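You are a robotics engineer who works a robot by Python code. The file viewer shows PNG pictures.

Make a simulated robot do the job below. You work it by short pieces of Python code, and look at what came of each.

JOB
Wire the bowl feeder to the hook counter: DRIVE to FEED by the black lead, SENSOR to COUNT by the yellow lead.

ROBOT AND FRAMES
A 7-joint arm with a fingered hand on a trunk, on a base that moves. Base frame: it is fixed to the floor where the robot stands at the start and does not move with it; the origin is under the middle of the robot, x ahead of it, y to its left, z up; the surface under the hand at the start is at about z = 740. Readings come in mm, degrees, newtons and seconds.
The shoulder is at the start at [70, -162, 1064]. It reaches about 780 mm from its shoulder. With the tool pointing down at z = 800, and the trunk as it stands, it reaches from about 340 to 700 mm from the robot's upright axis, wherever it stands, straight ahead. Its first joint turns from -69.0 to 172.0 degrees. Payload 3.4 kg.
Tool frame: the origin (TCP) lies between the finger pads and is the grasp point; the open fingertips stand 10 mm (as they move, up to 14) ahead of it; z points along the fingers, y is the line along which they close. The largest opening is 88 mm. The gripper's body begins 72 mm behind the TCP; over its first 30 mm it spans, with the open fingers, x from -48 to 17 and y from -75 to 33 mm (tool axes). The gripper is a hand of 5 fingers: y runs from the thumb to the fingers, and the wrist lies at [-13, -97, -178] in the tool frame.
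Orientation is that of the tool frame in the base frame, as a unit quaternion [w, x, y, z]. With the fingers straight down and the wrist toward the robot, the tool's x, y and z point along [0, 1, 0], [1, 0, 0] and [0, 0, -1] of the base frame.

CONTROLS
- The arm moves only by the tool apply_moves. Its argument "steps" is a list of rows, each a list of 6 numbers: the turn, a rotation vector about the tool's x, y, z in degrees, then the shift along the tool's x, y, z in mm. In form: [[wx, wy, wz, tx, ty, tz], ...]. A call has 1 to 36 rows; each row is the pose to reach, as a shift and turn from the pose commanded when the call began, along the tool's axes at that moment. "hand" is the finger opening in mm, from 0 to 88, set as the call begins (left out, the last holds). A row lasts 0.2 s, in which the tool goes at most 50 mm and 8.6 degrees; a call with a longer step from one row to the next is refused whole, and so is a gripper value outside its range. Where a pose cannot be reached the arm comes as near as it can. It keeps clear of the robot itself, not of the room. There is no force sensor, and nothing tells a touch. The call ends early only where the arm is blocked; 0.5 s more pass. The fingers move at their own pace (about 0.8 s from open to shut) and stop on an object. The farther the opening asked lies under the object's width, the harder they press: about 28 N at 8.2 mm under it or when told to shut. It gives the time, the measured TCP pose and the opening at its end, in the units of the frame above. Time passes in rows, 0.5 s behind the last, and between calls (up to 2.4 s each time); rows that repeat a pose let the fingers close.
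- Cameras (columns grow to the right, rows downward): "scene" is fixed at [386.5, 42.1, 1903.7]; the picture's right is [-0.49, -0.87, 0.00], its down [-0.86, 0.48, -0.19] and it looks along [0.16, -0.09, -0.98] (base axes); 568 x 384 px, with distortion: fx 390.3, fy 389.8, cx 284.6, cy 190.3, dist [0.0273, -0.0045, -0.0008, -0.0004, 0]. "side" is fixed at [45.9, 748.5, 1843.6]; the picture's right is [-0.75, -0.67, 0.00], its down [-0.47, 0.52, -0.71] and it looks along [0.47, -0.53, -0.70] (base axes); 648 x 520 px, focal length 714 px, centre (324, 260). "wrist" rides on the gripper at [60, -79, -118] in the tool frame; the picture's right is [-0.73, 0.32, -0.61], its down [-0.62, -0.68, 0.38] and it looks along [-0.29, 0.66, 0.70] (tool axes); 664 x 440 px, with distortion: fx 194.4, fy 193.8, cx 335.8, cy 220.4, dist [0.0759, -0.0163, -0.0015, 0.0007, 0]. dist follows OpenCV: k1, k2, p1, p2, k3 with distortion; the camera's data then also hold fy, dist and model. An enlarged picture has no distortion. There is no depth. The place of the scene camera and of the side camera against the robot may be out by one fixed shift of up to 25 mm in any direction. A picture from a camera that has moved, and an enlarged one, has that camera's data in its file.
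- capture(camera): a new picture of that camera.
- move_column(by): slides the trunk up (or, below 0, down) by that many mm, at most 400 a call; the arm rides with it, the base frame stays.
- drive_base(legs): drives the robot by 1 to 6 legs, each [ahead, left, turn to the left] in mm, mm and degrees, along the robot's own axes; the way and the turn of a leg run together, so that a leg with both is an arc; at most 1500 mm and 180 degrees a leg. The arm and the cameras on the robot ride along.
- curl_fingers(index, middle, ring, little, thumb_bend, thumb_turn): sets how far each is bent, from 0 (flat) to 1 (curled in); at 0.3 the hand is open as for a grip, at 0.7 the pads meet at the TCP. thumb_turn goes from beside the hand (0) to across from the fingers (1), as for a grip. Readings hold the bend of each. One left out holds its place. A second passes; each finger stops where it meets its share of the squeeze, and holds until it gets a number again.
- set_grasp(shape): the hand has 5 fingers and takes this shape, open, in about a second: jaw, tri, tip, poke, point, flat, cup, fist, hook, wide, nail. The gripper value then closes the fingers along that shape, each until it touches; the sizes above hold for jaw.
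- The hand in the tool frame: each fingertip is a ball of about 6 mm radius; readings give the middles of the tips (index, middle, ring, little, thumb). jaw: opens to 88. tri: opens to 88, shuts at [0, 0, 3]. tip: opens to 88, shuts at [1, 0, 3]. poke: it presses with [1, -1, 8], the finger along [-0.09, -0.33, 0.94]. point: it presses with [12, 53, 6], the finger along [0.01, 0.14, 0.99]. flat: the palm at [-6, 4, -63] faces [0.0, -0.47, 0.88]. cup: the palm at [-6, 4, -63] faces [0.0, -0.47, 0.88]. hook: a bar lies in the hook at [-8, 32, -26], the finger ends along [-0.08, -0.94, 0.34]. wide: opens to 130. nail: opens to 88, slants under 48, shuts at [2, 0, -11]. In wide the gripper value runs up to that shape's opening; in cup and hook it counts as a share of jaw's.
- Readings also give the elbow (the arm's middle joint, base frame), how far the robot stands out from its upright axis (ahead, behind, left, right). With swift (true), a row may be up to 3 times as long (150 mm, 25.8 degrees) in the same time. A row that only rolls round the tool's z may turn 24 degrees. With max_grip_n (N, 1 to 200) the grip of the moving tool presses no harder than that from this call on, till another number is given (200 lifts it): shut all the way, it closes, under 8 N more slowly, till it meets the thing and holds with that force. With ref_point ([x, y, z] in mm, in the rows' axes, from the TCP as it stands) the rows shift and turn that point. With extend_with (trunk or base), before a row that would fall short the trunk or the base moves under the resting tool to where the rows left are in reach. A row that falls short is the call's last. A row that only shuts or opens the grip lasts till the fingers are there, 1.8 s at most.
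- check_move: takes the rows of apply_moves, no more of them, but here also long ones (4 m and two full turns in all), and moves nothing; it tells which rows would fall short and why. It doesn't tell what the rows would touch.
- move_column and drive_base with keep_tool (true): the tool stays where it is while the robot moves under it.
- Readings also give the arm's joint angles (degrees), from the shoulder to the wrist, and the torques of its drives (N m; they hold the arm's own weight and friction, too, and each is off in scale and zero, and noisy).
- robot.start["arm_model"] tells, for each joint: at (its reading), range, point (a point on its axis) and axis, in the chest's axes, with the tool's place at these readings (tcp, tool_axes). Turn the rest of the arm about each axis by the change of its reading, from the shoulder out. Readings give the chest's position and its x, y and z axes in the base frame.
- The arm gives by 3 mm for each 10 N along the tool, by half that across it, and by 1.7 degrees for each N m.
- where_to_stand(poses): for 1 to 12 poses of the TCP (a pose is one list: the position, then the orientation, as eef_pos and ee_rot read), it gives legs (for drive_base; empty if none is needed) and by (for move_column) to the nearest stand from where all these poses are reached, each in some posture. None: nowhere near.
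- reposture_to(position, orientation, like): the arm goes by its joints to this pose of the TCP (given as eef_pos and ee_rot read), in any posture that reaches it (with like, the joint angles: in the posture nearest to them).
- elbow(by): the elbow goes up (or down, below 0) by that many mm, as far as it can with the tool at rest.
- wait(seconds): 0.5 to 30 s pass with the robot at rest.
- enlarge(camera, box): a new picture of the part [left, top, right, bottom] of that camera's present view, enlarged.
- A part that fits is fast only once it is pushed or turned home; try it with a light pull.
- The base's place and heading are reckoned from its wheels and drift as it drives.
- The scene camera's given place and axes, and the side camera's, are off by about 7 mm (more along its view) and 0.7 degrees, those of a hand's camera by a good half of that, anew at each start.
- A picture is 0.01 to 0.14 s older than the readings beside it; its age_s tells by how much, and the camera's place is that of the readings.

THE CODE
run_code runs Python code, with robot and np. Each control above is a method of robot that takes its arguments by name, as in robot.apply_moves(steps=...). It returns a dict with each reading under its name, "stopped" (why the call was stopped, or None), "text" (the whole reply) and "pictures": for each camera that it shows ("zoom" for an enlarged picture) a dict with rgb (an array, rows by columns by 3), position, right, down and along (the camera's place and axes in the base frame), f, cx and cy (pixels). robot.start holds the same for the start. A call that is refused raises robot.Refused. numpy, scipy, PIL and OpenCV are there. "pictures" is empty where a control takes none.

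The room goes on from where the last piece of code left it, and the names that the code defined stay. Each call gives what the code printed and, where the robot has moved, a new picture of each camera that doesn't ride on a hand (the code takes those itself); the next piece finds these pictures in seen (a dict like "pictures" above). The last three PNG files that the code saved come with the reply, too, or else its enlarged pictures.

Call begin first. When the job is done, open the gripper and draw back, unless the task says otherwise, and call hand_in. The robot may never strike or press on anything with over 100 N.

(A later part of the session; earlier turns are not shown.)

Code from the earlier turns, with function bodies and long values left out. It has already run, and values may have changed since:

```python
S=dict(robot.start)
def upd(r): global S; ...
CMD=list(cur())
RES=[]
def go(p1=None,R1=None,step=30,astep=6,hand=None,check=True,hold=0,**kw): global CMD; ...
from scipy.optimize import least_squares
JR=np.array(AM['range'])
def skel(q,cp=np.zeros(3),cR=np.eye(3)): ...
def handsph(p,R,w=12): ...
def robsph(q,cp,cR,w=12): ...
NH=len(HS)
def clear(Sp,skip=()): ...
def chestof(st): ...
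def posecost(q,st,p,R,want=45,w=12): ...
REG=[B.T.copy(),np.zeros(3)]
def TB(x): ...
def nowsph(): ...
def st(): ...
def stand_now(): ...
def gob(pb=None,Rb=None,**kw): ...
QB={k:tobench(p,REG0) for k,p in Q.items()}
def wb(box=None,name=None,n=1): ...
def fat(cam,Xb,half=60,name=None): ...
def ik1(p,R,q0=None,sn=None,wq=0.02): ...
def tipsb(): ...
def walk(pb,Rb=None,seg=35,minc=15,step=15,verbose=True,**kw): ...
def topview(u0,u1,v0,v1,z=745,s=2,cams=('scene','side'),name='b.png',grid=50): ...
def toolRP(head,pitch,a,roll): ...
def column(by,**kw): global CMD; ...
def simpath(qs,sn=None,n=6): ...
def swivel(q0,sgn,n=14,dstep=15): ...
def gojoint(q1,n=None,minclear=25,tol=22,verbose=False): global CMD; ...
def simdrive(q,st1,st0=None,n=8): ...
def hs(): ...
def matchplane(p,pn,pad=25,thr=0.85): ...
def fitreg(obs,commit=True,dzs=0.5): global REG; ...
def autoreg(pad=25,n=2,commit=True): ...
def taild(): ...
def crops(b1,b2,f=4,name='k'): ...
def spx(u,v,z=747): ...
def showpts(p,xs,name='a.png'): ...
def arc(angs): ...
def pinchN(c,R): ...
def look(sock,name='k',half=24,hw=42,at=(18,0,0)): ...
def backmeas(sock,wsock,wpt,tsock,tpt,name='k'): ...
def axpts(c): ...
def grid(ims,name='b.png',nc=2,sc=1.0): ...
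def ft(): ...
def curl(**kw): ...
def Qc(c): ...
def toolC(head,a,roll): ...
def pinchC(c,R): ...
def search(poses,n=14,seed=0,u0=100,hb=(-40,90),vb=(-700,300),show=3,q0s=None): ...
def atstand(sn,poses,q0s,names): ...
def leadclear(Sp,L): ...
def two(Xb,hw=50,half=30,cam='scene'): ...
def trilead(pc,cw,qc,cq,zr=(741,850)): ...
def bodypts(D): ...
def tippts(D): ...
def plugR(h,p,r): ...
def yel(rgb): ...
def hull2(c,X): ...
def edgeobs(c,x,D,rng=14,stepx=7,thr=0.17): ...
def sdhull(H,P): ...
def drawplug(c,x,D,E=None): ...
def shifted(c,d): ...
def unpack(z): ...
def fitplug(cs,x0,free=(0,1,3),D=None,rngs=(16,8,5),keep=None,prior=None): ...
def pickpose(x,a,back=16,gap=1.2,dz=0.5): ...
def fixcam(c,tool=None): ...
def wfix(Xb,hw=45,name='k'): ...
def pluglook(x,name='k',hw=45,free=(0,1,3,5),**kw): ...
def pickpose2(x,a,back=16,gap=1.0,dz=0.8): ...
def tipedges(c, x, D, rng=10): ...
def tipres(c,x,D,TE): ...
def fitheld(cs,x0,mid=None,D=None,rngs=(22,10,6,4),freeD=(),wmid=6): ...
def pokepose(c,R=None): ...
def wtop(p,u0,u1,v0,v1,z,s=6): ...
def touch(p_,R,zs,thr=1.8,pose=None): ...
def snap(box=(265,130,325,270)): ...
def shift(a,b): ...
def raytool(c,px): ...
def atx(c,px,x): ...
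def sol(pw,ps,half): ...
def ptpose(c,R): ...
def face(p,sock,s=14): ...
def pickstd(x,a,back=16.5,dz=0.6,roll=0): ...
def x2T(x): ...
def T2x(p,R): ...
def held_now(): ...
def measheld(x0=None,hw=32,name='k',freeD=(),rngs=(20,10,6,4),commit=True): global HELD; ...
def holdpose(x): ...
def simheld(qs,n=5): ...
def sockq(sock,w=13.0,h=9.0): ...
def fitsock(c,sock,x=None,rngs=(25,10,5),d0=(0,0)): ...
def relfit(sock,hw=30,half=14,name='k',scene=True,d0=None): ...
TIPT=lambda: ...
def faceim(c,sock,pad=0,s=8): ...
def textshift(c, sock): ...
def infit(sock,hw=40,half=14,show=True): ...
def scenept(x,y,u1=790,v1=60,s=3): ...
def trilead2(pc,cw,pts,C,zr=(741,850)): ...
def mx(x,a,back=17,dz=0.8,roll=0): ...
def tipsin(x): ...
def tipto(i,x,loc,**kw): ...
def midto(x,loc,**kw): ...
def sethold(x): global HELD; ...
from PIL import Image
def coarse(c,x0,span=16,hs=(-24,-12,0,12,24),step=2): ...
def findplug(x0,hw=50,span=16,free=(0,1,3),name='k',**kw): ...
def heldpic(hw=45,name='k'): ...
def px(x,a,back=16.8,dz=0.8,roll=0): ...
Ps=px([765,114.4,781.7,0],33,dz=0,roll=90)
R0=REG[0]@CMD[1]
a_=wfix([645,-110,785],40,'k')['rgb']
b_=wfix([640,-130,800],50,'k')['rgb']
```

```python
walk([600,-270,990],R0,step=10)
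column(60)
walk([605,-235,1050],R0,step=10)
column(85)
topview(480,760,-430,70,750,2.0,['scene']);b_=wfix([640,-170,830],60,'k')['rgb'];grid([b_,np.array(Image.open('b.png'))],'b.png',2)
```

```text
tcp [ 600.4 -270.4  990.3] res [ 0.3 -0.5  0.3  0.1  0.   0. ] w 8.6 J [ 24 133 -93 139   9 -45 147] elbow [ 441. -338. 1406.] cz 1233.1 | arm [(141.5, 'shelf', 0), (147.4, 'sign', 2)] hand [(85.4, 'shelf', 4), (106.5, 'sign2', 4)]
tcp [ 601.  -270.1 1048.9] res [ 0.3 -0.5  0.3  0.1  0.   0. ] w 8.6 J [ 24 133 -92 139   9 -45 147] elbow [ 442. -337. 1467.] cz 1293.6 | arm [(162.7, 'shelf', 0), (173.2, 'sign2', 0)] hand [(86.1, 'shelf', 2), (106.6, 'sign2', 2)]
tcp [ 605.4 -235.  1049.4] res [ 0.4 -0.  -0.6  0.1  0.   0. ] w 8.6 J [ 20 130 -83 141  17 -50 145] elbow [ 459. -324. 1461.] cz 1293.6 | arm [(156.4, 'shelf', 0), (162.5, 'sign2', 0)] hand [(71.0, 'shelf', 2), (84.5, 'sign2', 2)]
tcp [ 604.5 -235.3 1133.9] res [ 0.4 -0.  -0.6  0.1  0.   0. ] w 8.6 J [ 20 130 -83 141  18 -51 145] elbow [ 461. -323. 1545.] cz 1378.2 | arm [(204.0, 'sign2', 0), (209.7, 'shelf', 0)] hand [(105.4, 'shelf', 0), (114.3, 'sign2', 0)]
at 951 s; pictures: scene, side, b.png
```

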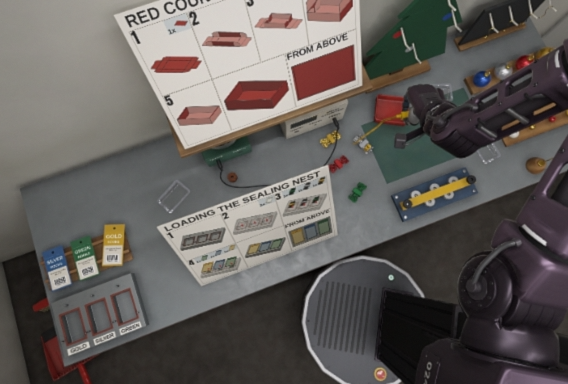

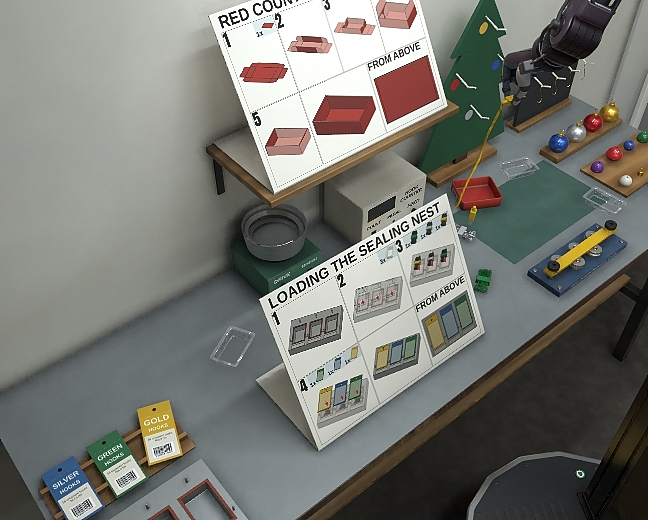

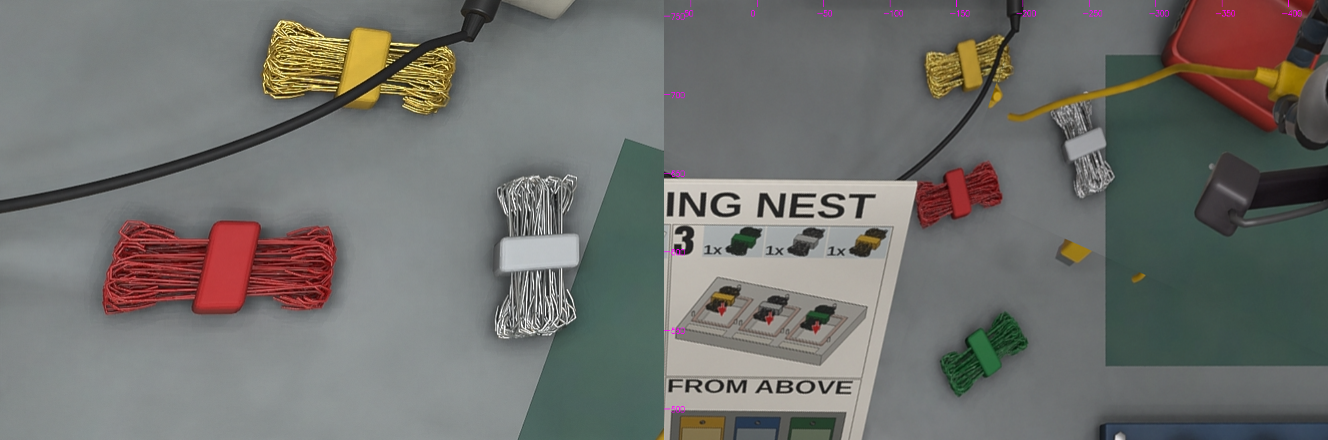

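```python
walk([608,-300,1134],R0,step=8);upd(robot.wait(seconds=5))
a_=fat('side',[610,-290,900],70,'t1')['rgb'];upd(robot.wait(seconds=0.5));b_=fat('side',[610,-290,900],70,'t2')['rgb'];c_=fat('scene',[610,-290,850],60,'t3')['rgb'];grid([a_,b_,c_],'b.png',2,0.8)
```

```text
tcp [ 607.2 -299.6 1133.5] res [-0.8  0.5 -0.5  0.1 -0.2 -0.1] w 8.6 J [ 27 135 -98 134   5 -40 147] elbow [ 430. -349. 1553.] cz 1380.5 | arm [(218.0, 'shelf', 0), (218.8, 'sign2', 0)] hand [(127.0, 'shelf', 0), (146.1, 'sign2', 0)]
at 964 s; pictures: scene, side, b.png
```

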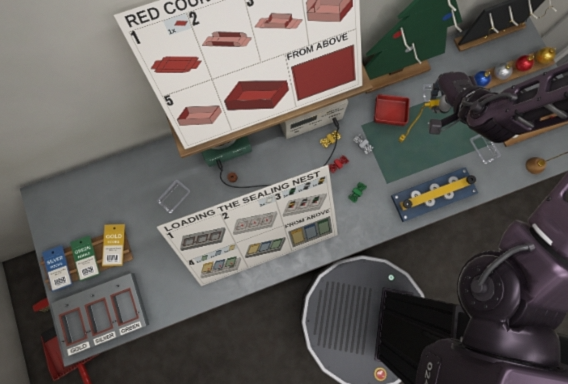

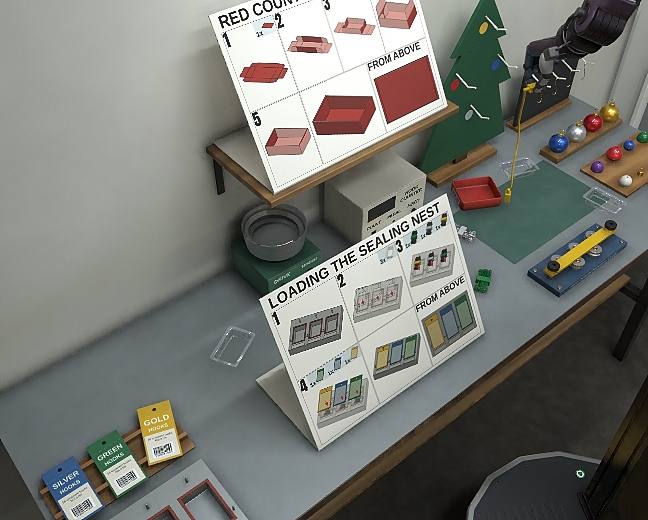

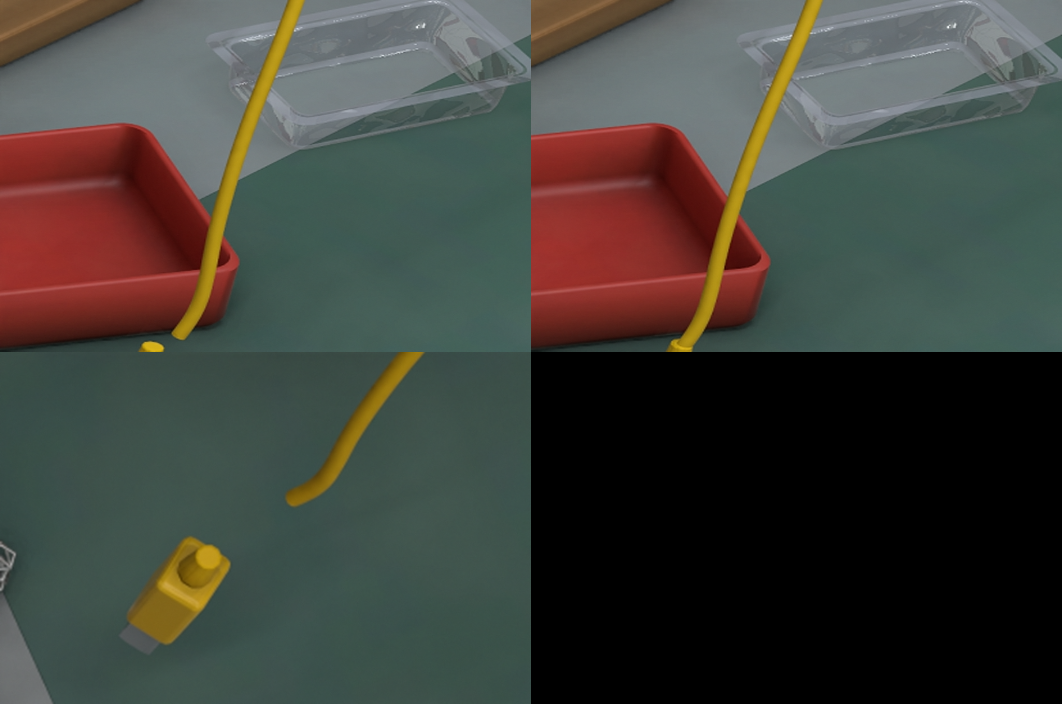

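```python
column(-80)
walk([606,-340,1040],R0,step=8)
column(-70)
walk([604,-420,950],R0,step=8)
topview(500,740,-620,-200,745,2.0,['side'])
```

```text
tcp [ 606.5 -298.6 1055. ] res [-0.8  0.5 -0.5  0.1 -0.2 -0.1] w 8.7 J [ 26 135 -98 134   5 -39 148] elbow [ 429. -346. 1473.] cz 1298.9 | arm [(169.5, 'shelf', 0), (183.0, 'sign2', 0)] hand [(101.9, 'shelf', 2), (125.5, 'sign2', 2)]
tcp [ 606.6 -340.7 1039.4] res [ 0.5 -0.8 -0.6 -0.  -0.  -0.2] w 8.7 J [  33  134 -108  128   -3  -34  148] elbow [ 417. -367. 1458.] cz 1298.3 | arm [(177.9, 'shelf', 0), (187.5, 'sign2', 2)] hand [(130.6, 'shelf', 3), (149.3, 'tree', 2)]
tcp [ 603.4 -340.7  969.3] res [ 0.5 -0.8 -0.6 -0.  -0.  -0.2] w 8.7 J [  33  134 -108  128   -3  -34  149] elbow [ 417. -367. 1388.] cz 1228.8 | arm [(159.1, 'shelf', 2), (171.2, 'sign2', 2)] hand [(130.1, 'shelf', 4), (150.2, 'tree', 2)]
tcp [ 606.  -420.1  948.4] res [ 1.9 -0.3 -1.6 -0.1 -0.1 -0.2] w 8.7 J [  48  137 -122  114  -14  -22  149] elbow [ 382. -405. 1358.] cz 1228.8 | arm [(186.6, 'shelf', 2), (206.9, 'sign2', 2)] hand [(151.0, 'tree', 2), (173.1, 'straightener', 17)]
at 977 s; pictures: scene, side, b.png
```

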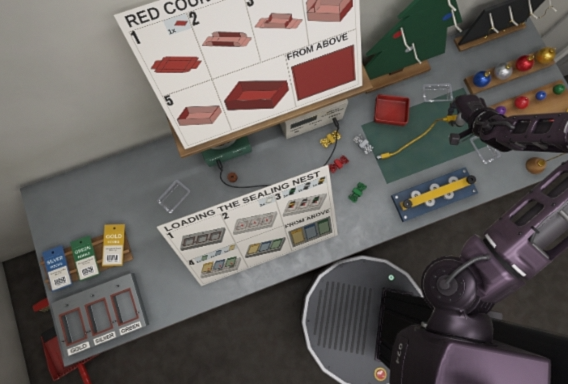

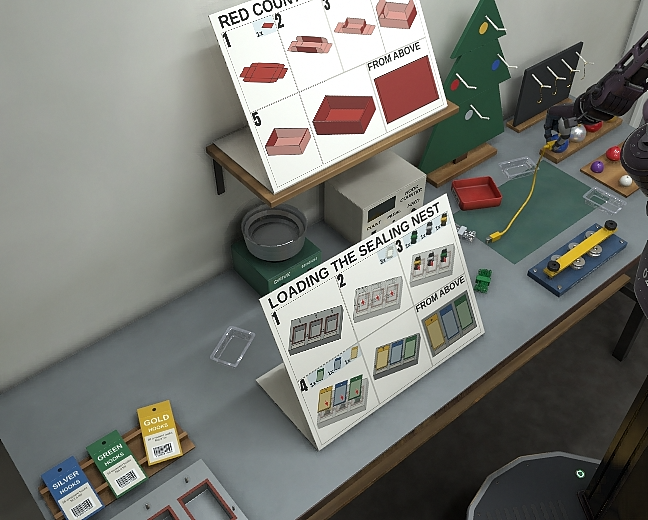

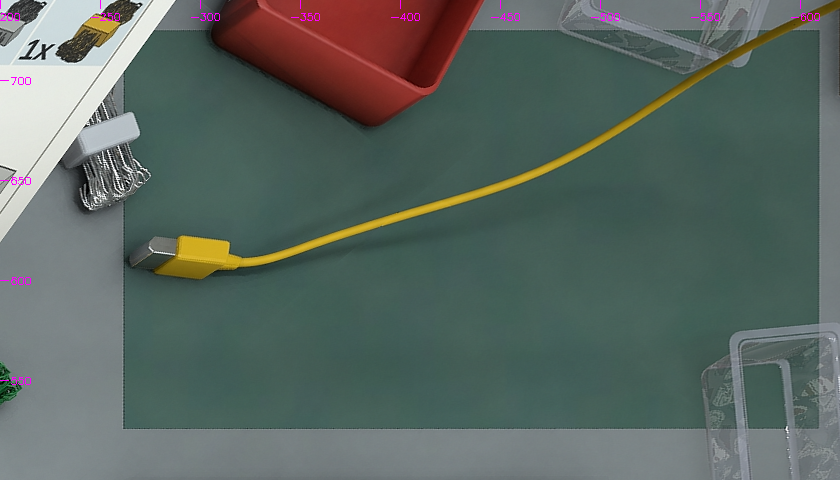

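```python
walk([615,-480,880],R0,step=10);walk([630,-535,790],R0,step=10)
print(np.round(held_now(),1),clear(nowsph()[0] if isinstance(nowsph(),tuple) else nowsph())[:3])
ims=[heldpic()]
x=held_now();gob(TB(CMD[0])+[0,0,752-x[2]],R0,step=8);x=held_now();gob(TB(CMD[0])+[0,0,748.0-x[2]],R0,step=3,hold=1);ims.append(heldpic());print(np.round(held_now(),1),np.round(RES[-1][:3],1))
go(hand=30,hold=4,check=False);gob(TB(CMD[0])+[0,0,40],R0,step=8);x=held_now();x[2]=747.7;xA,im=findplug(x,hw=45,span=8,hs=(-10,0,10));ims.append(im);grid(ims,'a.png',2,0.8)
topview(500,740,-620,-200,745,2.0,['side'])
```

```text
tcp [ 614.5 -480.1  879.9] res [-0.5 -0.  -0.1  0.3  0.  -0. ] w 8.7 J [  71  134 -138   93  -23  -13  147] elbow [ 371. -435. 1277.] cz 1230.4 | arm [(175.3, 'straightener', 0), (185.4, 'baubles', 0)] hand [(125.2, 'tray', 0), (129.8, 'straightener', 17)]
tcp [ 629.4 -536.7  791.3] res [-0.9 -1.6  1.3  0.1 -0.2  0. ] w 8.7 J [ 111  142 -139   59  101  -11   -9] elbow [ 338. -430. 1126.] cz 1229.0 | arm [(80.1, 'baubles', 0), (96.5, 'straightener', 0)] hand [(39.2, 'table', 17), (40.6, 'baubles', 11)]
[ 624.3 -550.7  786.6 -106.3   -0.5 -179.9] [(39.2, 'table', 17), (40.6, 'baubles', 11), (96.5, 'straightener', 25)]
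[ 625.3 -549.2  749.1 -106.2   -0.3 -180. ] [0.6 0.3 0.8]
score 0.29 plug [ 614.7 -548.4  747.7 -100.9   -0.3 -180. ] tips [-14.5 -33.2 -40.4 -17.9   9.5 -40.3]
at 993 s; pictures: scene, side, a.png, b.png
```

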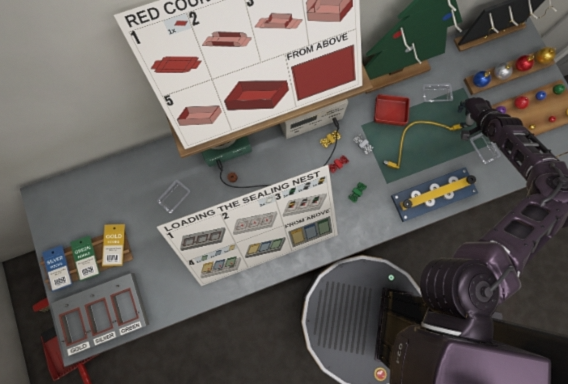

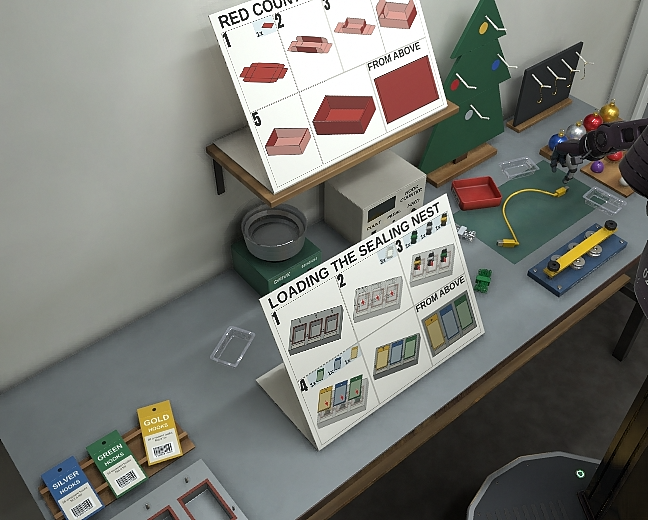

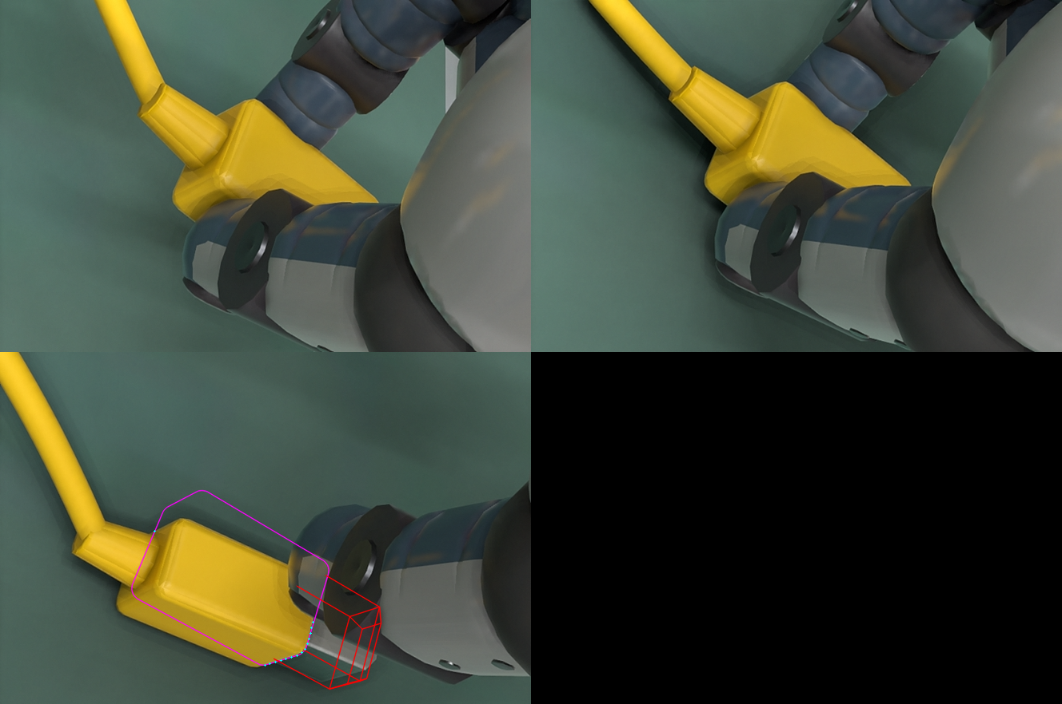

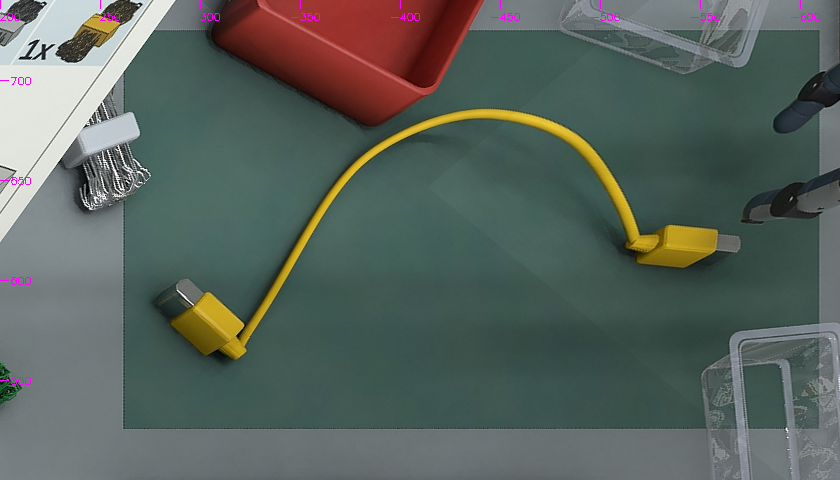

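```python
sn=stand_now()
walk([630,-480,900],R0,step=15)
poses={'Bhover':px([590,-293,820,48],33),'Bpick':px([590,-293,749.4,48],33),'T0':px([620,-260,860,45],33,roll=20),
 'T1':px([660,-220,860,40],33,roll=55),'T2':px([700,-130,850,25],33,roll=85),'T3':px([720,-10,815,18],33,roll=90),'T4':px([738,70,792,8],33,roll=90),'pre':px([746,114.4,781.7,0],33,dz=0,roll=90),'SENSOR':Ps}
for czs in ([1200]*3+[1100,1000,980,980,980,980],):
    q=np.array([60,120,-120,110,-110,20,-100.])
    for (k,P),cz in zip(poses.items(),czs):
        q,t=ik1(*P,q0=q,sn=[*sn[:3],cz],wq=0.03);print(' ',k,cz,t[:230])
```

```text
tcp [ 629.1 -478.9  898.9] res [-0.7  1.3 -1.1  0.1  0.  -0.1] w 29.1 J [  86  147 -122   94   53  -22   52] elbow [ 306. -454. 1220.] cz 1221.2 | arm [(186.3, 'tree', 0), (196.7, 'straightener', 0)] hand [(121.7, 'tree', 2), (133.4, 'tray', 0)]
  Bhover 1200 q [  98  147 -136  118 -164   41  -54] err 14.4 elbow [ 301. -447. 1147.] wrist [ 476. -323.  996.] arm [(108.3, 'straightener', 0), (160.7, 'table', 0)] hand [(76.5, 'straightener', 16), (76.9, 'table', 0)]
  Bpick 1200 q [ 109  147 -146  104 -164   32  -61] err 16.7 elbow [ 307. -432. 1095.] wrist [ 485. -336.  928.] arm [(42.7, 'straightener', 0), (91.5, 'table', 0)] hand [(5.4, 'table', 0), (38.5, 'straightener', 24)]
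  T0 1200 q [  88  140 -130  121 -155   37  -40] err 0.2 elbow [ 339. -445. 1190.] wrist [ 498. -311. 1030.] arm [(123.3, 'shelf', 2), (142.0, 'sign2', 2)] hand [(105.1, 'silver', 0), (107.4, 'straightener', 16)]
  T1 1100 q [  80  134 -104  105  -69   46  -87] err 0.0 elbow [ 376. -432. 1128.] wrist [ 601. -341. 1028.] arm [(57.8, 'shelf', 2), (90.8, 'sign2', 2)] hand [(86.0, 'tray', 5), (92.5, 'silver', 5)]
  T2 1000 q [ 85 127 -95 100 -48  53 -67] err 0.0 elbow [ 413. -417. 1012.] wrist [ 644. -301.  968.] arm [(49.1, 'tree', 2), (83.3, 'counter', 2)] hand [(69.2, 'red', 5), (70.1, 'gold', 2)]
  T3 980 q [ 77 112 -94 107 -56  29 -43] err 0.3 elbow [ 479. -369.  999.] wrist [ 646. -182.  922.] arm [(33.0, 'counter', 2), (91.2, 'red', 0)] hand [(39.2, 'table', 5), (52.3, 'foot', 13)]
  T4 980 q [  81   97  -99  108 -105   23   14] err 0.4 elbow [ 527. -312.  978.] wrist [635. -86. 899.] arm [(24.7, 'counter', 2), (42.5, 'sign', 5)] hand [(16.2, 'table', 5), (32.0, 'leg', 13)]
  pre 980 q [  -3   77   -4  106 -126   40   29] err 2.0 elbow [ 538. -275.  909.] wrist [627. -28. 888.] arm [(14.4, 'leg', 5), (29.1, 'counter', 2)] hand [(5.4, 'table', 5), (27.4, 'foot', 13)]
  SENSOR 980 q [   3   77  -10  102 -123   40   26] err 0.5 elbow [ 541. -268.  908.] wrist [643. -27. 888.] arm [(13.7, 'counter', 2), (25.6, 'leg', 5)] hand [(5.3, 'table', 5), (34.8, 'grommet', 0)]
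at 998 s; pictures: scene, side
```

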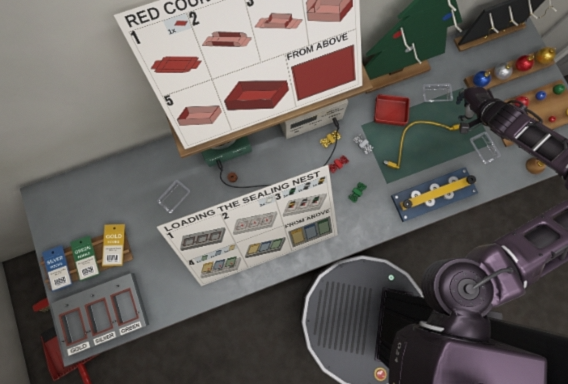

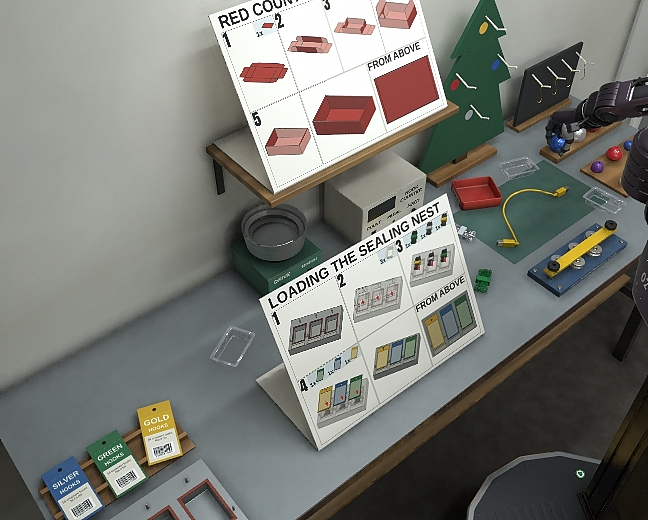

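```python
def sols(P,czs,n=14,seed=0,sn_=None,show=4):
    rng=np.random.default_rng(seed);sn_=stand_now() if sn_ is None else sn_
    for cz in czs:
        s4=[*sn_[:3],cz];out=[]
        for i in range(n):
            q0=np.array([rng.uniform(-20,110),rng.uniform(60,140),rng.uniform(-140,-40),rng.uniform(70,130),rng.uniform(-150,150),rng.uniform(-60,60),rng.uniform(-150,150)])
            s=least_squares(lambda q:posecost(q,s4,*P),q0,bounds=(JR[:,0],JR[:,1]),max_nfev=40)
            if not any(np.abs(s.x-o[1]).max()<15 for o in out): out.append((s.cost,s.x))
        out.sort(key=lambda t:t[0])
        for c,q in out[:show]: print(cz,'cost %.1f'%c,np.round(q).astype(int),'sum',int(q[4]+q[6]),'el',np.round(skel(q,*chestof(s4))[0][3]),clear(robsph(q,*chestof(s4))[0][NH-5:])[:1])
sols(poses['Bpick'],[1050,1150,1250,1350],show=5)
```

```text
1050 cost 59.4 [  35  119 -126  133  150   64   31] sum 180 el [ 463. -363. 1148.] [(13.7, 'straightener', 0)]
1050 cost 60.6 [  27  117 -122  133  -31  -67 -144] sum -174 el [ 480. -346. 1148.] [(13.7, 'straightener', 0)]
1050 cost 99.7 [  77  144 -135  133  -13  -48  163] sum 149 el [ 315. -448. 1086.] [(13.9, 'straightener', 0)]
1050 cost 1865.6 [  82  147 -125  131 -164   47  -44] sum -207 el [ 303. -451. 1068.] [(31.6, 'straightener', 0)]
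1150 cost 78.2 [  31   93 -133  117  -26  -76 -134] sum -160 el [ 525. -314. 1138.] [(14.1, 'straightener', 0)]
1150 cost 80.2 [  32   93 -133  117  153   76   46] sum 199 el [ 525. -314. 1138.] [(14.2, 'straightener', 0)]
1150 cost 571.1 [ 100  147 -147  117  -12  -42  148] sum 136 el [ 299. -445. 1085.] [(26.1, 'straightener', 0)]
1150 cost 764.1 [  98  147 -147  117  164   39  -28] sum 136 el [ 298. -446. 1092.] [(27.7, 'straightener', 0)]
1150 cost 3909.8 [ 101  147 -139  114 -164   38  -56] sum -220 el [ 302. -444. 1082.] [(40.7, 'straightener', 0)]
1250 cost 58.0 [-46  70 -43  95 150  66  34] sum 184 el [ 472. -352. 1149.] [(13.7, 'straightener', 0)]
1250 cost 58.9 [-45   4  45  95  -4 -24  95] sum 91 el [ 200. -338. 1018.] [(13.7, 'straightener', 0)]
1250 cost 59.0 [ -40   72  -51   95  -29  -67 -143] sum -171 el [ 481. -343. 1148.] [(13.8, 'straightener', 0)]
1250 cost 7719.3 [  39   58 -147   95 -164   81   56] sum -108 el [ 532. -192. 1098.] [(-9.1, 'straightener', 0)]
1250 cost 8525.5 [ 116  147 -147   97   19  -33  112] sum 130 el [ 313. -421. 1121.] [(74.6, 'straightener', 0)]
1350 cost 57.5 [-16  54 -74  64 150  58  44] sum 194 el [ 444. -306. 1155.] [(13.7, 'straightener', 0)]
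1350 cost 57.5 [-25  52 -56  64 144  54  37] sum 181 el [ 426. -324. 1155.] [(13.8, 'straightener', 0)]
1350 cost 57.8 [  14   50 -133   64   -9  -65 -112] sum -120 el [ 475. -229. 1137.] [(13.7, 'straightener', 0)]
1350 cost 58.6 [-28   4  51  64   1  -3  77] sum 77 el [ 241. -276. 1071.] [(13.8, 'straightener', 0)]
1350 cost 59.2 [-29   5  48  64 -24  -4 104] sum 80 el [ 242. -282. 1074.] [(13.8, 'straightener', 0)]
at 998 s; pictures: none, as the robot has not moved
```

```python
sn=stand_now();print(np.round(sn))
qh,t=ik1(*px([605,-310,900,48],33),q0=np.array([-10,90,-70,115,-29,-60,-143.]),wq=.05);print(t)
q0=np.array(S['joint angles'])
for k in np.linspace(0,1,12):
    q=q0+(qh-q0)*k;Sp,tc,tR=robsph(q,*chestof(sn),30);print(np.round(q).astype(int),np.round(tc),clear(Sp)[:2])
q=qh
for z in (850,800,749.4):
    q,t=ik1(*px([590,-293,z,48],33),q0=q,wq=.03);print(t)
```

```text
[  94. -121.   59. 1221.]
q [  16  110 -117  125  -32  -68 -135] err 0.0 elbow [ 506. -325. 1297.] wrist [ 444. -330. 1042.] arm [(163.0, 'straightener', 0), (177.9, 'shelf', 2)] hand [(129.5, 'straightener', 16), (148.4, 'tray', 0)]
[  86  147 -122   94   53  -22   52] [ 625. -478.  902.] [(124.6, 'tree', 2), (135.3, 'tray', 0)]
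[  80  144 -122   97   45  -26   35] [ 619. -494.  912.] [(128.6, 'tree', 2), (140.6, 'baubles', 17)]
[  74  140 -121  100   38  -30   18] [ 620. -509.  929.] [(131.3, 'tree', 13), (138.2, 'baubles', 17)]
[  67  137 -121  103   30  -35    1] [ 628. -518.  950.] [(128.0, 'tree', 8), (145.5, 'baubles', 0)]
[  61  134 -120  105   22  -39  -16] [ 643. -515.  970.] [(124.3, 'tree', 11), (157.0, 'baubles', 0)]
[  54  130 -120  108   14  -43  -33] [ 659. -500.  984.] [(121.4, 'tree', 0), (172.6, 'baubles', 0)]
[  48  127 -119  111    7  -47  -50] [ 673. -475.  989.] [(105.1, 'tree', 17), (175.6, 'shelf', 30)]
[  42  124 -119  114   -1  -51  -67] [ 678. -442.  984.] [(98.5, 'tree', 17), (170.9, 'shelf', 25)]
[  35  120 -118  117   -9  -56  -84] [ 673. -407.  969.] [(106.0, 'tree', 17), (168.4, 'shelf', 18)]
[  29  117 -118  120  -16  -60 -101] [ 657. -374.  948.] [(120.7, 'tree', 0), (155.4, 'shelf', 27)]
[  22  113 -118  123  -24  -64 -118] [ 629. -346.  925.] [(143.1, 'tree', 0), (149.9, 'tray', 0)]
[  16  110 -117  125  -32  -68 -135] [ 593. -324.  903.] [(127.6, 'straightener', 17), (145.2, 'tray', 0)]
q [  35  101 -134  122  -28  -74 -139] err 0.2 elbow [ 512. -332. 1241.] wrist [ 430. -314.  992.] arm [(113.4, 'straightener', 0), (167.4, 'table', 0)] hand [(78.7, 'straightener', 16), (102.8, 'table', 17)]
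q [  -3   88 -100  113  -25  -77 -132] err 0.3 elbow [ 528. -306. 1186.] wrist [ 430. -314.  942.] arm [(63.3, 'straightener', 0), (117.3, 'table', 0)] hand [(44.0, 'straightener', 16), (52.6, 'table', 17)]
q [ -52   76  -40  102  -28  -69 -143] err 1.0 elbow [ 489. -346. 1146.] wrist [ 430. -313.  893.] arm [(13.8, 'straightener', 0), (67.8, 'table', 0)] hand [(3.1, 'table', 17), (5.2, 'straightener', 24)]
at 998 s; pictures: none, as the robot has not moved
```

```python
for x in ([628,-305,749.4,70],[630,-300,749.4,85]):
    P=px(x,33);print(x,clear(handsph(*P,24))[:4]);sols(P,[1120,1221],n=10,show=3)
P=px([590,-293,749.4,48],8,back=13);sols(P,[1221],n=10,show=4)
```

```text
[628, -305, 749.4, 70] [(1.8, 'table', 17), (27.5, 'straightener', 25), (34.0, 'tray', 2), (48.5, 'silver', 17)]
1120 cost 20.4 [  30  102 -133  104  125   61   51] sum 175 el [ 511. -333. 1149.] [(28.5, 'straightener', 0)]
1120 cost 21.7 [  25  101 -129  104  -55  -62 -128] sum -182 el [ 515. -327. 1147.] [(28.5, 'straightener', 0)]
1120 cost 61.7 [  94  144 -140  104  -31  -12  159] sum 127 el [ 317. -447. 1082.] [(29.1, 'straightener', 0)]
1221 cost 20.5 [   6   79 -117   84  133   67   59] sum 192 el [ 522. -299. 1138.] [(28.5, 'straightener', 0)]
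1221 cost 21.5 [   6   79 -117   84  -46  -67 -121] sum -167 el [ 522. -299. 1138.] [(28.5, 'straightener', 0)]
1221 cost 621.9 [ 117  147 -147   83   52   -4   61] sum 113 el [ 315. -418. 1085.] [(46.9, 'straightener', 0)]
[630, -300, 749.4, 85] [(1.8, 'table', 17), (22.2, 'tray', 2), (42.8, 'silver', 0), (43.6, 'straightener', 26)]
1120 cost 1.3 [  27  100 -133   94  108   62   58] sum 166 el [ 516. -327. 1139.] [(43.7, 'straightener', 1)]
1120 cost 2.8 [  25   99 -132   94  -71  -63 -122] sum -193 el [ 517. -326. 1139.] [(43.7, 'straightener', 1)]
1120 cost 22.4 [  92  138 -141   94   44   10   79] sum 122 el [ 345. -442. 1090.] [(44.0, 'straightener', 1)]
1221 cost 1.5 [   0   78 -113   73  118   67   63] sum 181 el [ 516. -304. 1130.] [(43.7, 'straightener', 1)]
1221 cost 2.7 [   0   78 -114   73  -62  -67 -117] sum -178 el [ 516. -303. 1130.] [(43.7, 'straightener', 1)]
1221 cost 94.1 [ 122  147 -146   73  -27   16  128] sum 101 el [ 321. -408. 1069.] [(44.3, 'straightener', 1)]
1221 cost 14.6 [  43   86 -134  108    3  -61 -164] sum -161 el [ 538. -287. 1177.] [(38.7, 'straightener', 0)]
1221 cost 953.4 [  49   86 -134  107 -164   60    5] sum -159 el [ 540. -283. 1179.] [(44.9, 'straightener', 0)]
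1221 cost 1956.6 [  67   95 -147  109   15  -54  172] sum 187 el [ 524. -316. 1203.] [(68.7, 'straightener', 0)]
1221 cost 2043.0 [-54  85 -39 105 164  59  22] sum 186 el [ 518. -320. 1177.] [(34.6, 'straightener', 0)]
at 998 s; pictures: none, as the robot has not moved
```

```python
qh,t=ik1(*px([600,-305,860,52],18,back=13),q0=np.array([16,105,-117,120,-15,-62,-150.]),wq=.05);print(t);simpath([qh],n=14)
gojoint(qh)
go(hand=24,hold=1,check=False)
P=px([592,-293,785,52],18,back=13);print(ik1(*P)[1]);walk(*P,step=10)
xB,im=findplug([590,-293,749.4,48,0,90],hw=45,span=12,hs=(-10,0,10));grid([im],'a.png',1)
```

```text
q [  17  107 -111  123  -16  -60 -157] err 0.0 elbow [ 512. -323. 1282.] wrist [ 468. -302. 1024.] arm [(140.7, 'straightener', 0), (156.5, 'sign', 2)] hand [(102.7, 'straightener', 17), (112.6, 'table', 17)]
[  17  107 -110  123  -16  -59 -156] (85.0, 'tree', 17) [ 591. -316.  864.]
tcp [ 595.6 -318.5  866.7] res  w 29.2 J [  11  107 -106  124  -17  -60 -154] elbow [ 520. -317. 1285.] cz 1224.5 | arm [(144.3, 'straightener', 0), (157.9, 'sign', 2)] hand [(100.5, 'straightener', 17), (115.3, 'tray', 0)]
q [  11   91 -106  112  -14  -65 -153] err 0.0 elbow [ 531. -304. 1202.] wrist [ 460. -290.  949.] arm [(65.2, 'straightener', 0), (118.8, 'table', 0)] hand [(37.6, 'table', 17), (53.0, 'straightener', 16)]
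tcp [ 581.1 -304.9  789.4] res [-2.1 -0.3  0.9 -0.1 -0.2  0.3] w 23.3 J [  10   91 -106  113  -15  -67 -152] elbow [ 534. -306. 1200.] cz 1224.5 | arm [(65.3, 'straightener', 0), (119.2, 'table', 0)] hand [(38.1, 'table', 17), (50.0, 'straightener', 16)]
score 0.54 plug [ 583.4 -291.1  749.4   47.6    0.    90. ] tips [-10.   38.3  25.3 -11.2  36.7 -11.8]
at 1014 s; pictures: scene, side, a.png
```

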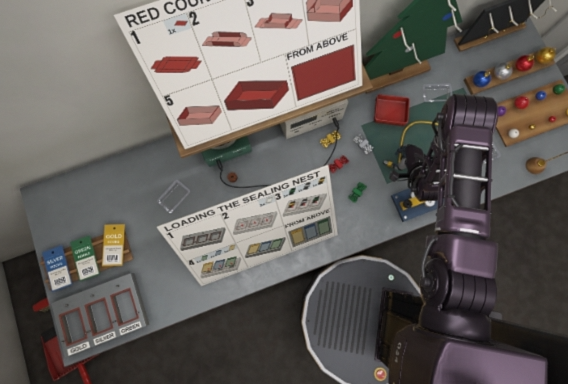

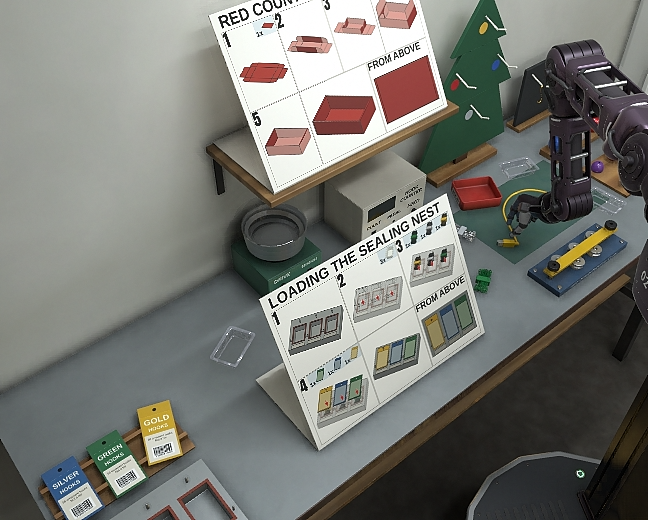

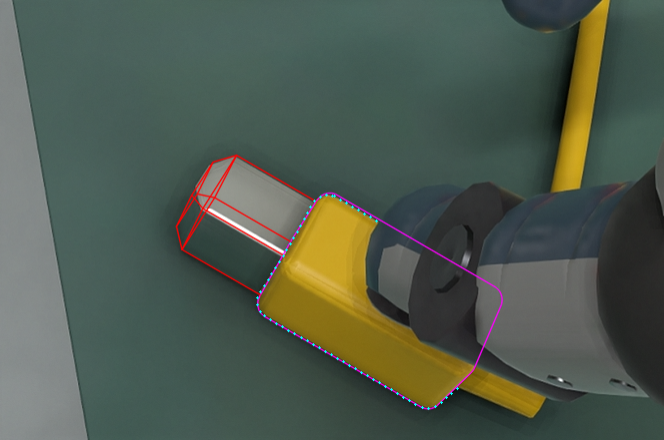

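```python
xB=xB.copy();midto(xB,[-13,20,0],step=6,hold=1);y,im=findplug(xB,hw=45,span=2,hs=(0,));xB=(xB+y)/2
midto(xB,[-13,9,0],step=5);midto(xB,[-13,1.8,0],step=4,hold=1);print(np.round(tipsin(xB),1));st()
go(hand=0,max_grip_n=14,hold=6,check=False);print(np.round(tipsin(xB),1));sethold(xB)
gob(TB(CMD[0])+[0,0,12],REG[0]@CMD[1],step=5)
x,im=measheld(hw=36);ims=[im]
P=holdpose([628,-298,761,82,0,90]);print(ik1(*P)[1]);walk(*P,step=8)
x,im=measheld(hw=36);ims.append(im);grid(ims,'a.png',1)
```

```text
score 0.54 plug [ 583.7 -290.3  749.4   47.5    0.    90. ] tips [-12.3  19.4  20.  -13.6  17.8 -17.1]
[[-11.4   3.4  18.2]
 [-12.7   1.8 -19. ]]
tcp [ 575.  -300.8  754.5] res [ 0.5  2.3 -0.3 -0.1 -0.1  0.2] w 23.3 J [   9   84 -106  108  -14  -68 -151] elbow [ 532. -299. 1164.] cz 1224.5 | arm [(31.5, 'straightener', 0), (85.5, 'table', 0)] hand [(4.4, 'table', 17), (24.8, 'straightener', 24)]
[[-10.2   2.3   8.6]
 [-12.4   3.1  -9.5]]
plug [ 583.2 -288.8  758.7   50.4   -2.2   88. ] in tool [12.2 -1.  11.9] a 20.3 yaw 0.4 tilt 0.8 tips [-12.9   4.    9.1 -14.2   5.3  -9.2] 
q [   6   87 -110   88  -54  -54 -137] err 0.0 elbow [ 528. -304. 1182.] wrist [ 518. -373.  929.] arm [(67.7, 'straightener', 0), (97.9, 'table', 0)] hand [(17.5, 'table', 17), (30.0, 'tray', 5)]
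tcp [ 626.2 -312.9  766.3] res [-0.6  0.7 -1.7 -0.   0.1  0.1] w 7.0 J [   4   87 -109   89  -54  -55 -138] elbow [ 531. -307. 1182.] cz 1224.5 | arm [(66.5, 'straightener', 0), (97.8, 'table', 0)] hand [(17.4, 'table', 17), (31.5, 'tray', 5)]
plug [ 630.1 -297.   756.1   80.5    1.3   95.2] in tool [11.8  1.6 15.3] a 19.0 yaw 2.0 tilt 5.1 tips [-13.3   8.2   6.  -14.4   7.9 -12.7]
at 1023 s; pictures: scene, side, a.png
```

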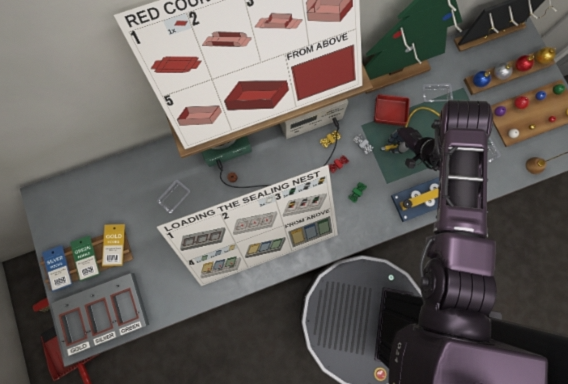

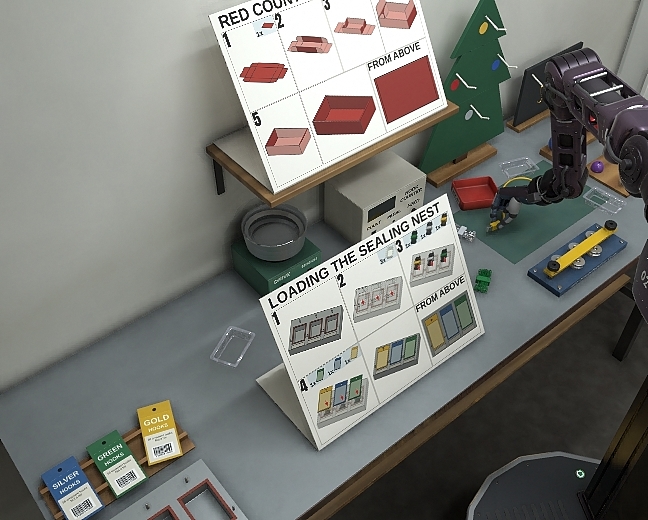

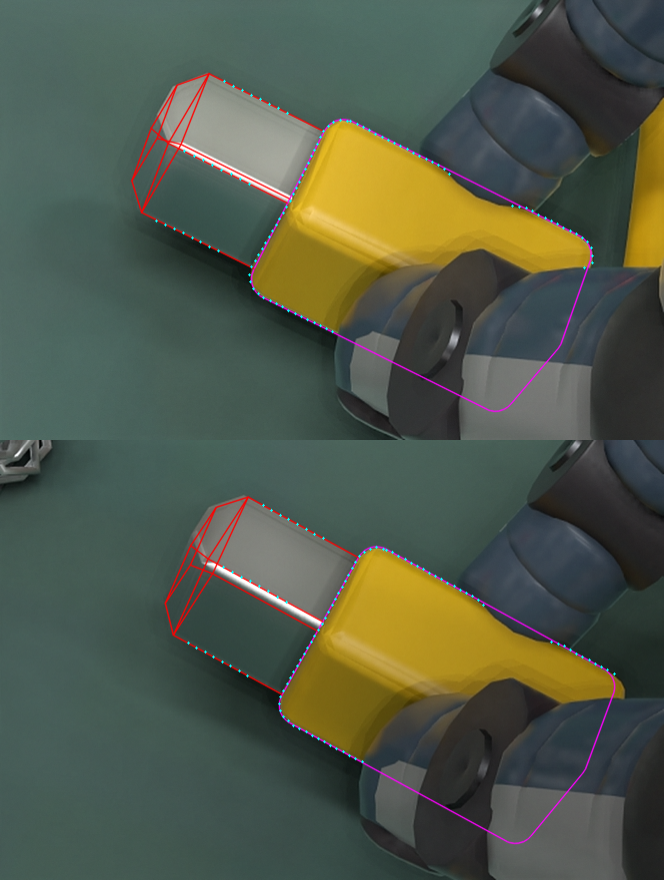

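```python
R0=REG[0]@CMD[1];zt=tipsb()[[0,4]][:,2].mean();gob(TB(CMD[0])+[0,0,752.2-zt],R0,step=4,hold=1);print(np.round(tipsb()[[0,4]],1),np.round(RES[-1][:3],1))
go(hand=24,hold=4,check=False);gob(TB(CMD[0])+[0,0,20],R0,step=6)
xB,im=findplug([629,-298,749.4,82,0,90],hw=45,span=8,hs=(-10,0,10));ims=[im]
P=px(xB+[0,0,20,0,0,0],34);print(ik1(*P)[1]);walk(*P,step=8)
y,im=findplug(xB,hw=45,span=2,hs=(0,));ims.append(im);wb(None,'w',1);grid(ims+[QB['w']['rgb']],'a.png',2,0.8)
```

```text
[[ 635.6 -311.4  751.8]
 [ 617.1 -309.3  753.1]] [ 0.7  0.4 -0.9]
score 0.35 plug [ 627.4 -298.1  749.4   74.3    0.    90. ] tips [-11.5  23.   20.8 -16.4  24.8 -15. ]
q [  -3   82 -106   85  -53  -67 -122] err 0.0 elbow [ 521. -308. 1157.] wrist [ 492. -390.  909.] arm [(45.1, 'straightener', 0), (85.0, 'table', 0)] hand [(22.0, 'table', 17), (39.2, 'tray', 5)]
tcp [ 623.6 -315.   772.4] res [ 1.4  1.1 -0.  -0.   0.1 -0.1] w 23.8 J [   0   82 -110   86  -52  -68 -122] elbow [ 525. -307. 1156.] cz 1224.5 | arm [(44.2, 'straightener', 0), (85.1, 'table', 0)] hand [(22.0, 'table', 17), (40.3, 'tray', 1)]
score 0.42 plug [ 627.1 -301.2  749.4   74.4    0.    90. ] tips [-12.6  20.1  18.8 -11.7  21.  -17.3]
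at 1029 s; pictures: scene, side, a.png
```

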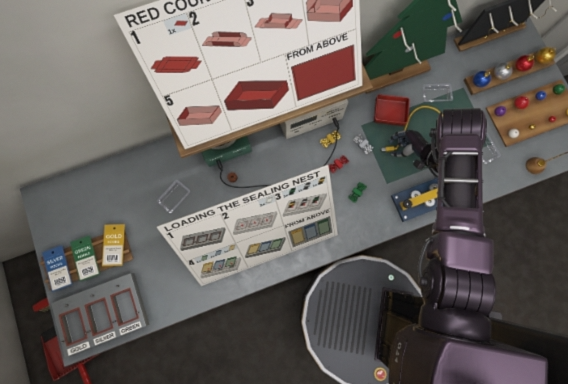

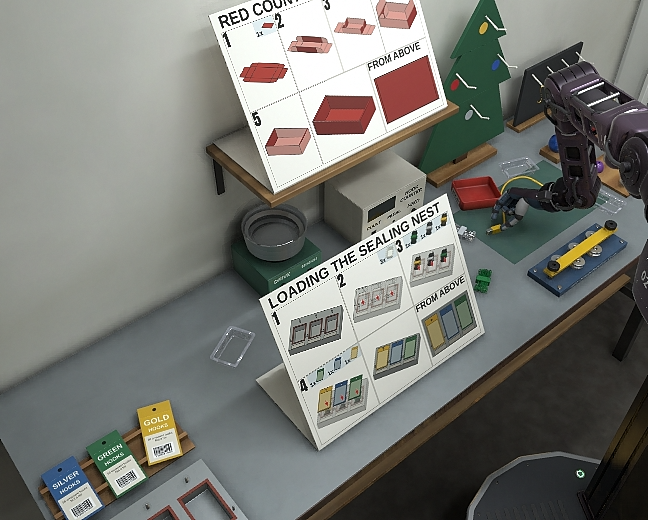

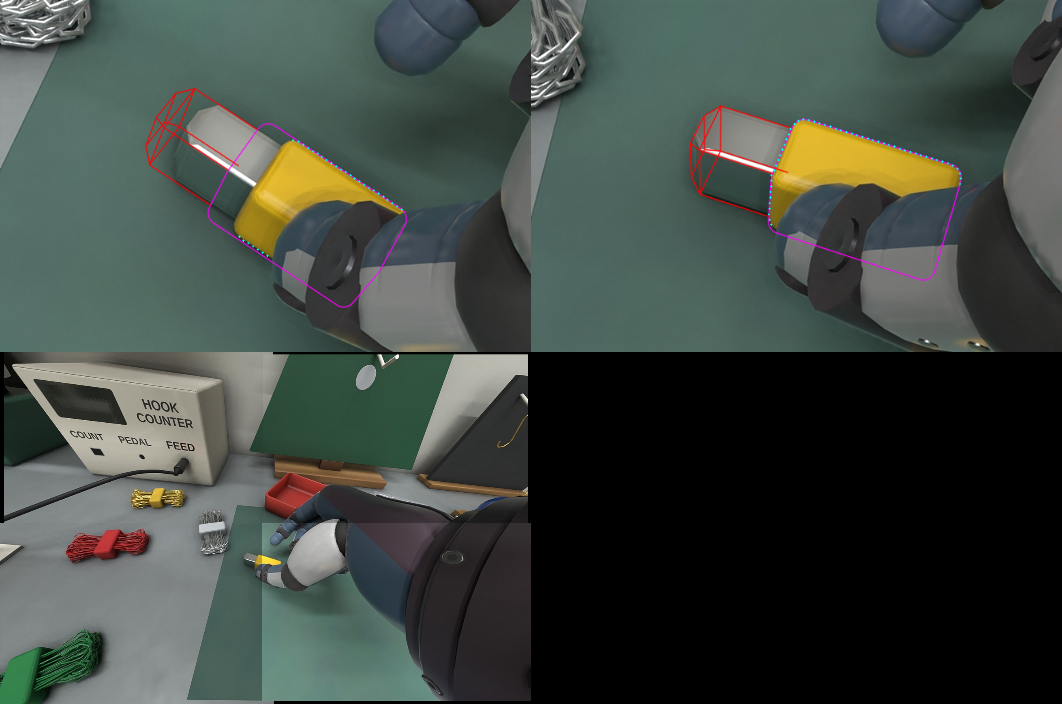

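```python
xB=y.copy();P=px(xB+[0,0,20,-2,0,0],34);gob(TB(CMD[0]),P[1],step=4)
midto(xB,[-17,10,0],step=5,hold=1);y,im=findplug(xB,hw=40,span=2,hs=(0,));xB=(xB+y)/2
midto(xB,[-17,4,0],step=4,hold=1);midto(xB,[-17,0.6,0],step=3,hold=1);y,im=findplug(xB,hw=40,span=2,hs=(0,));print(np.round(RES[-1][:3],1));st()
s_=fat('side',xB[:3]+[0,-25,10],30,'t1')['rgb'];c_=fat('scene',xB[:3]+[0,-25,10],30,'t2')['rgb'];grid([im,s_,c_],'a.png',2,0.9)
```

```text
score 0.74 plug [ 626.9 -302.8  749.4   74.5    0.    90. ] tips [-19.    9.8  17.9 -17.   10.8 -18.2]
score 0.79 plug [ 623.8 -301.6  749.4   75.     0.    90. ] tips [-17.2  -0.3  20.1 -14.9   0.7 -15.9]
[-1.9  0.5 -2.2]
tcp [ 620.7 -319.5  752.1] res [-1.9  0.5 -2.2  0.   0.1  0.2] w 23.8 J [   5   78 -117   82  -49  -69 -120] elbow [ 524. -301. 1136.] cz 1226.9 | arm [(29.7, 'straightener', 0), (68.1, 'table', 0)] hand [(5.2, 'table', 17), (34.1, 'tray', 2)]
at 1031 s; pictures: scene, side, a.png
```

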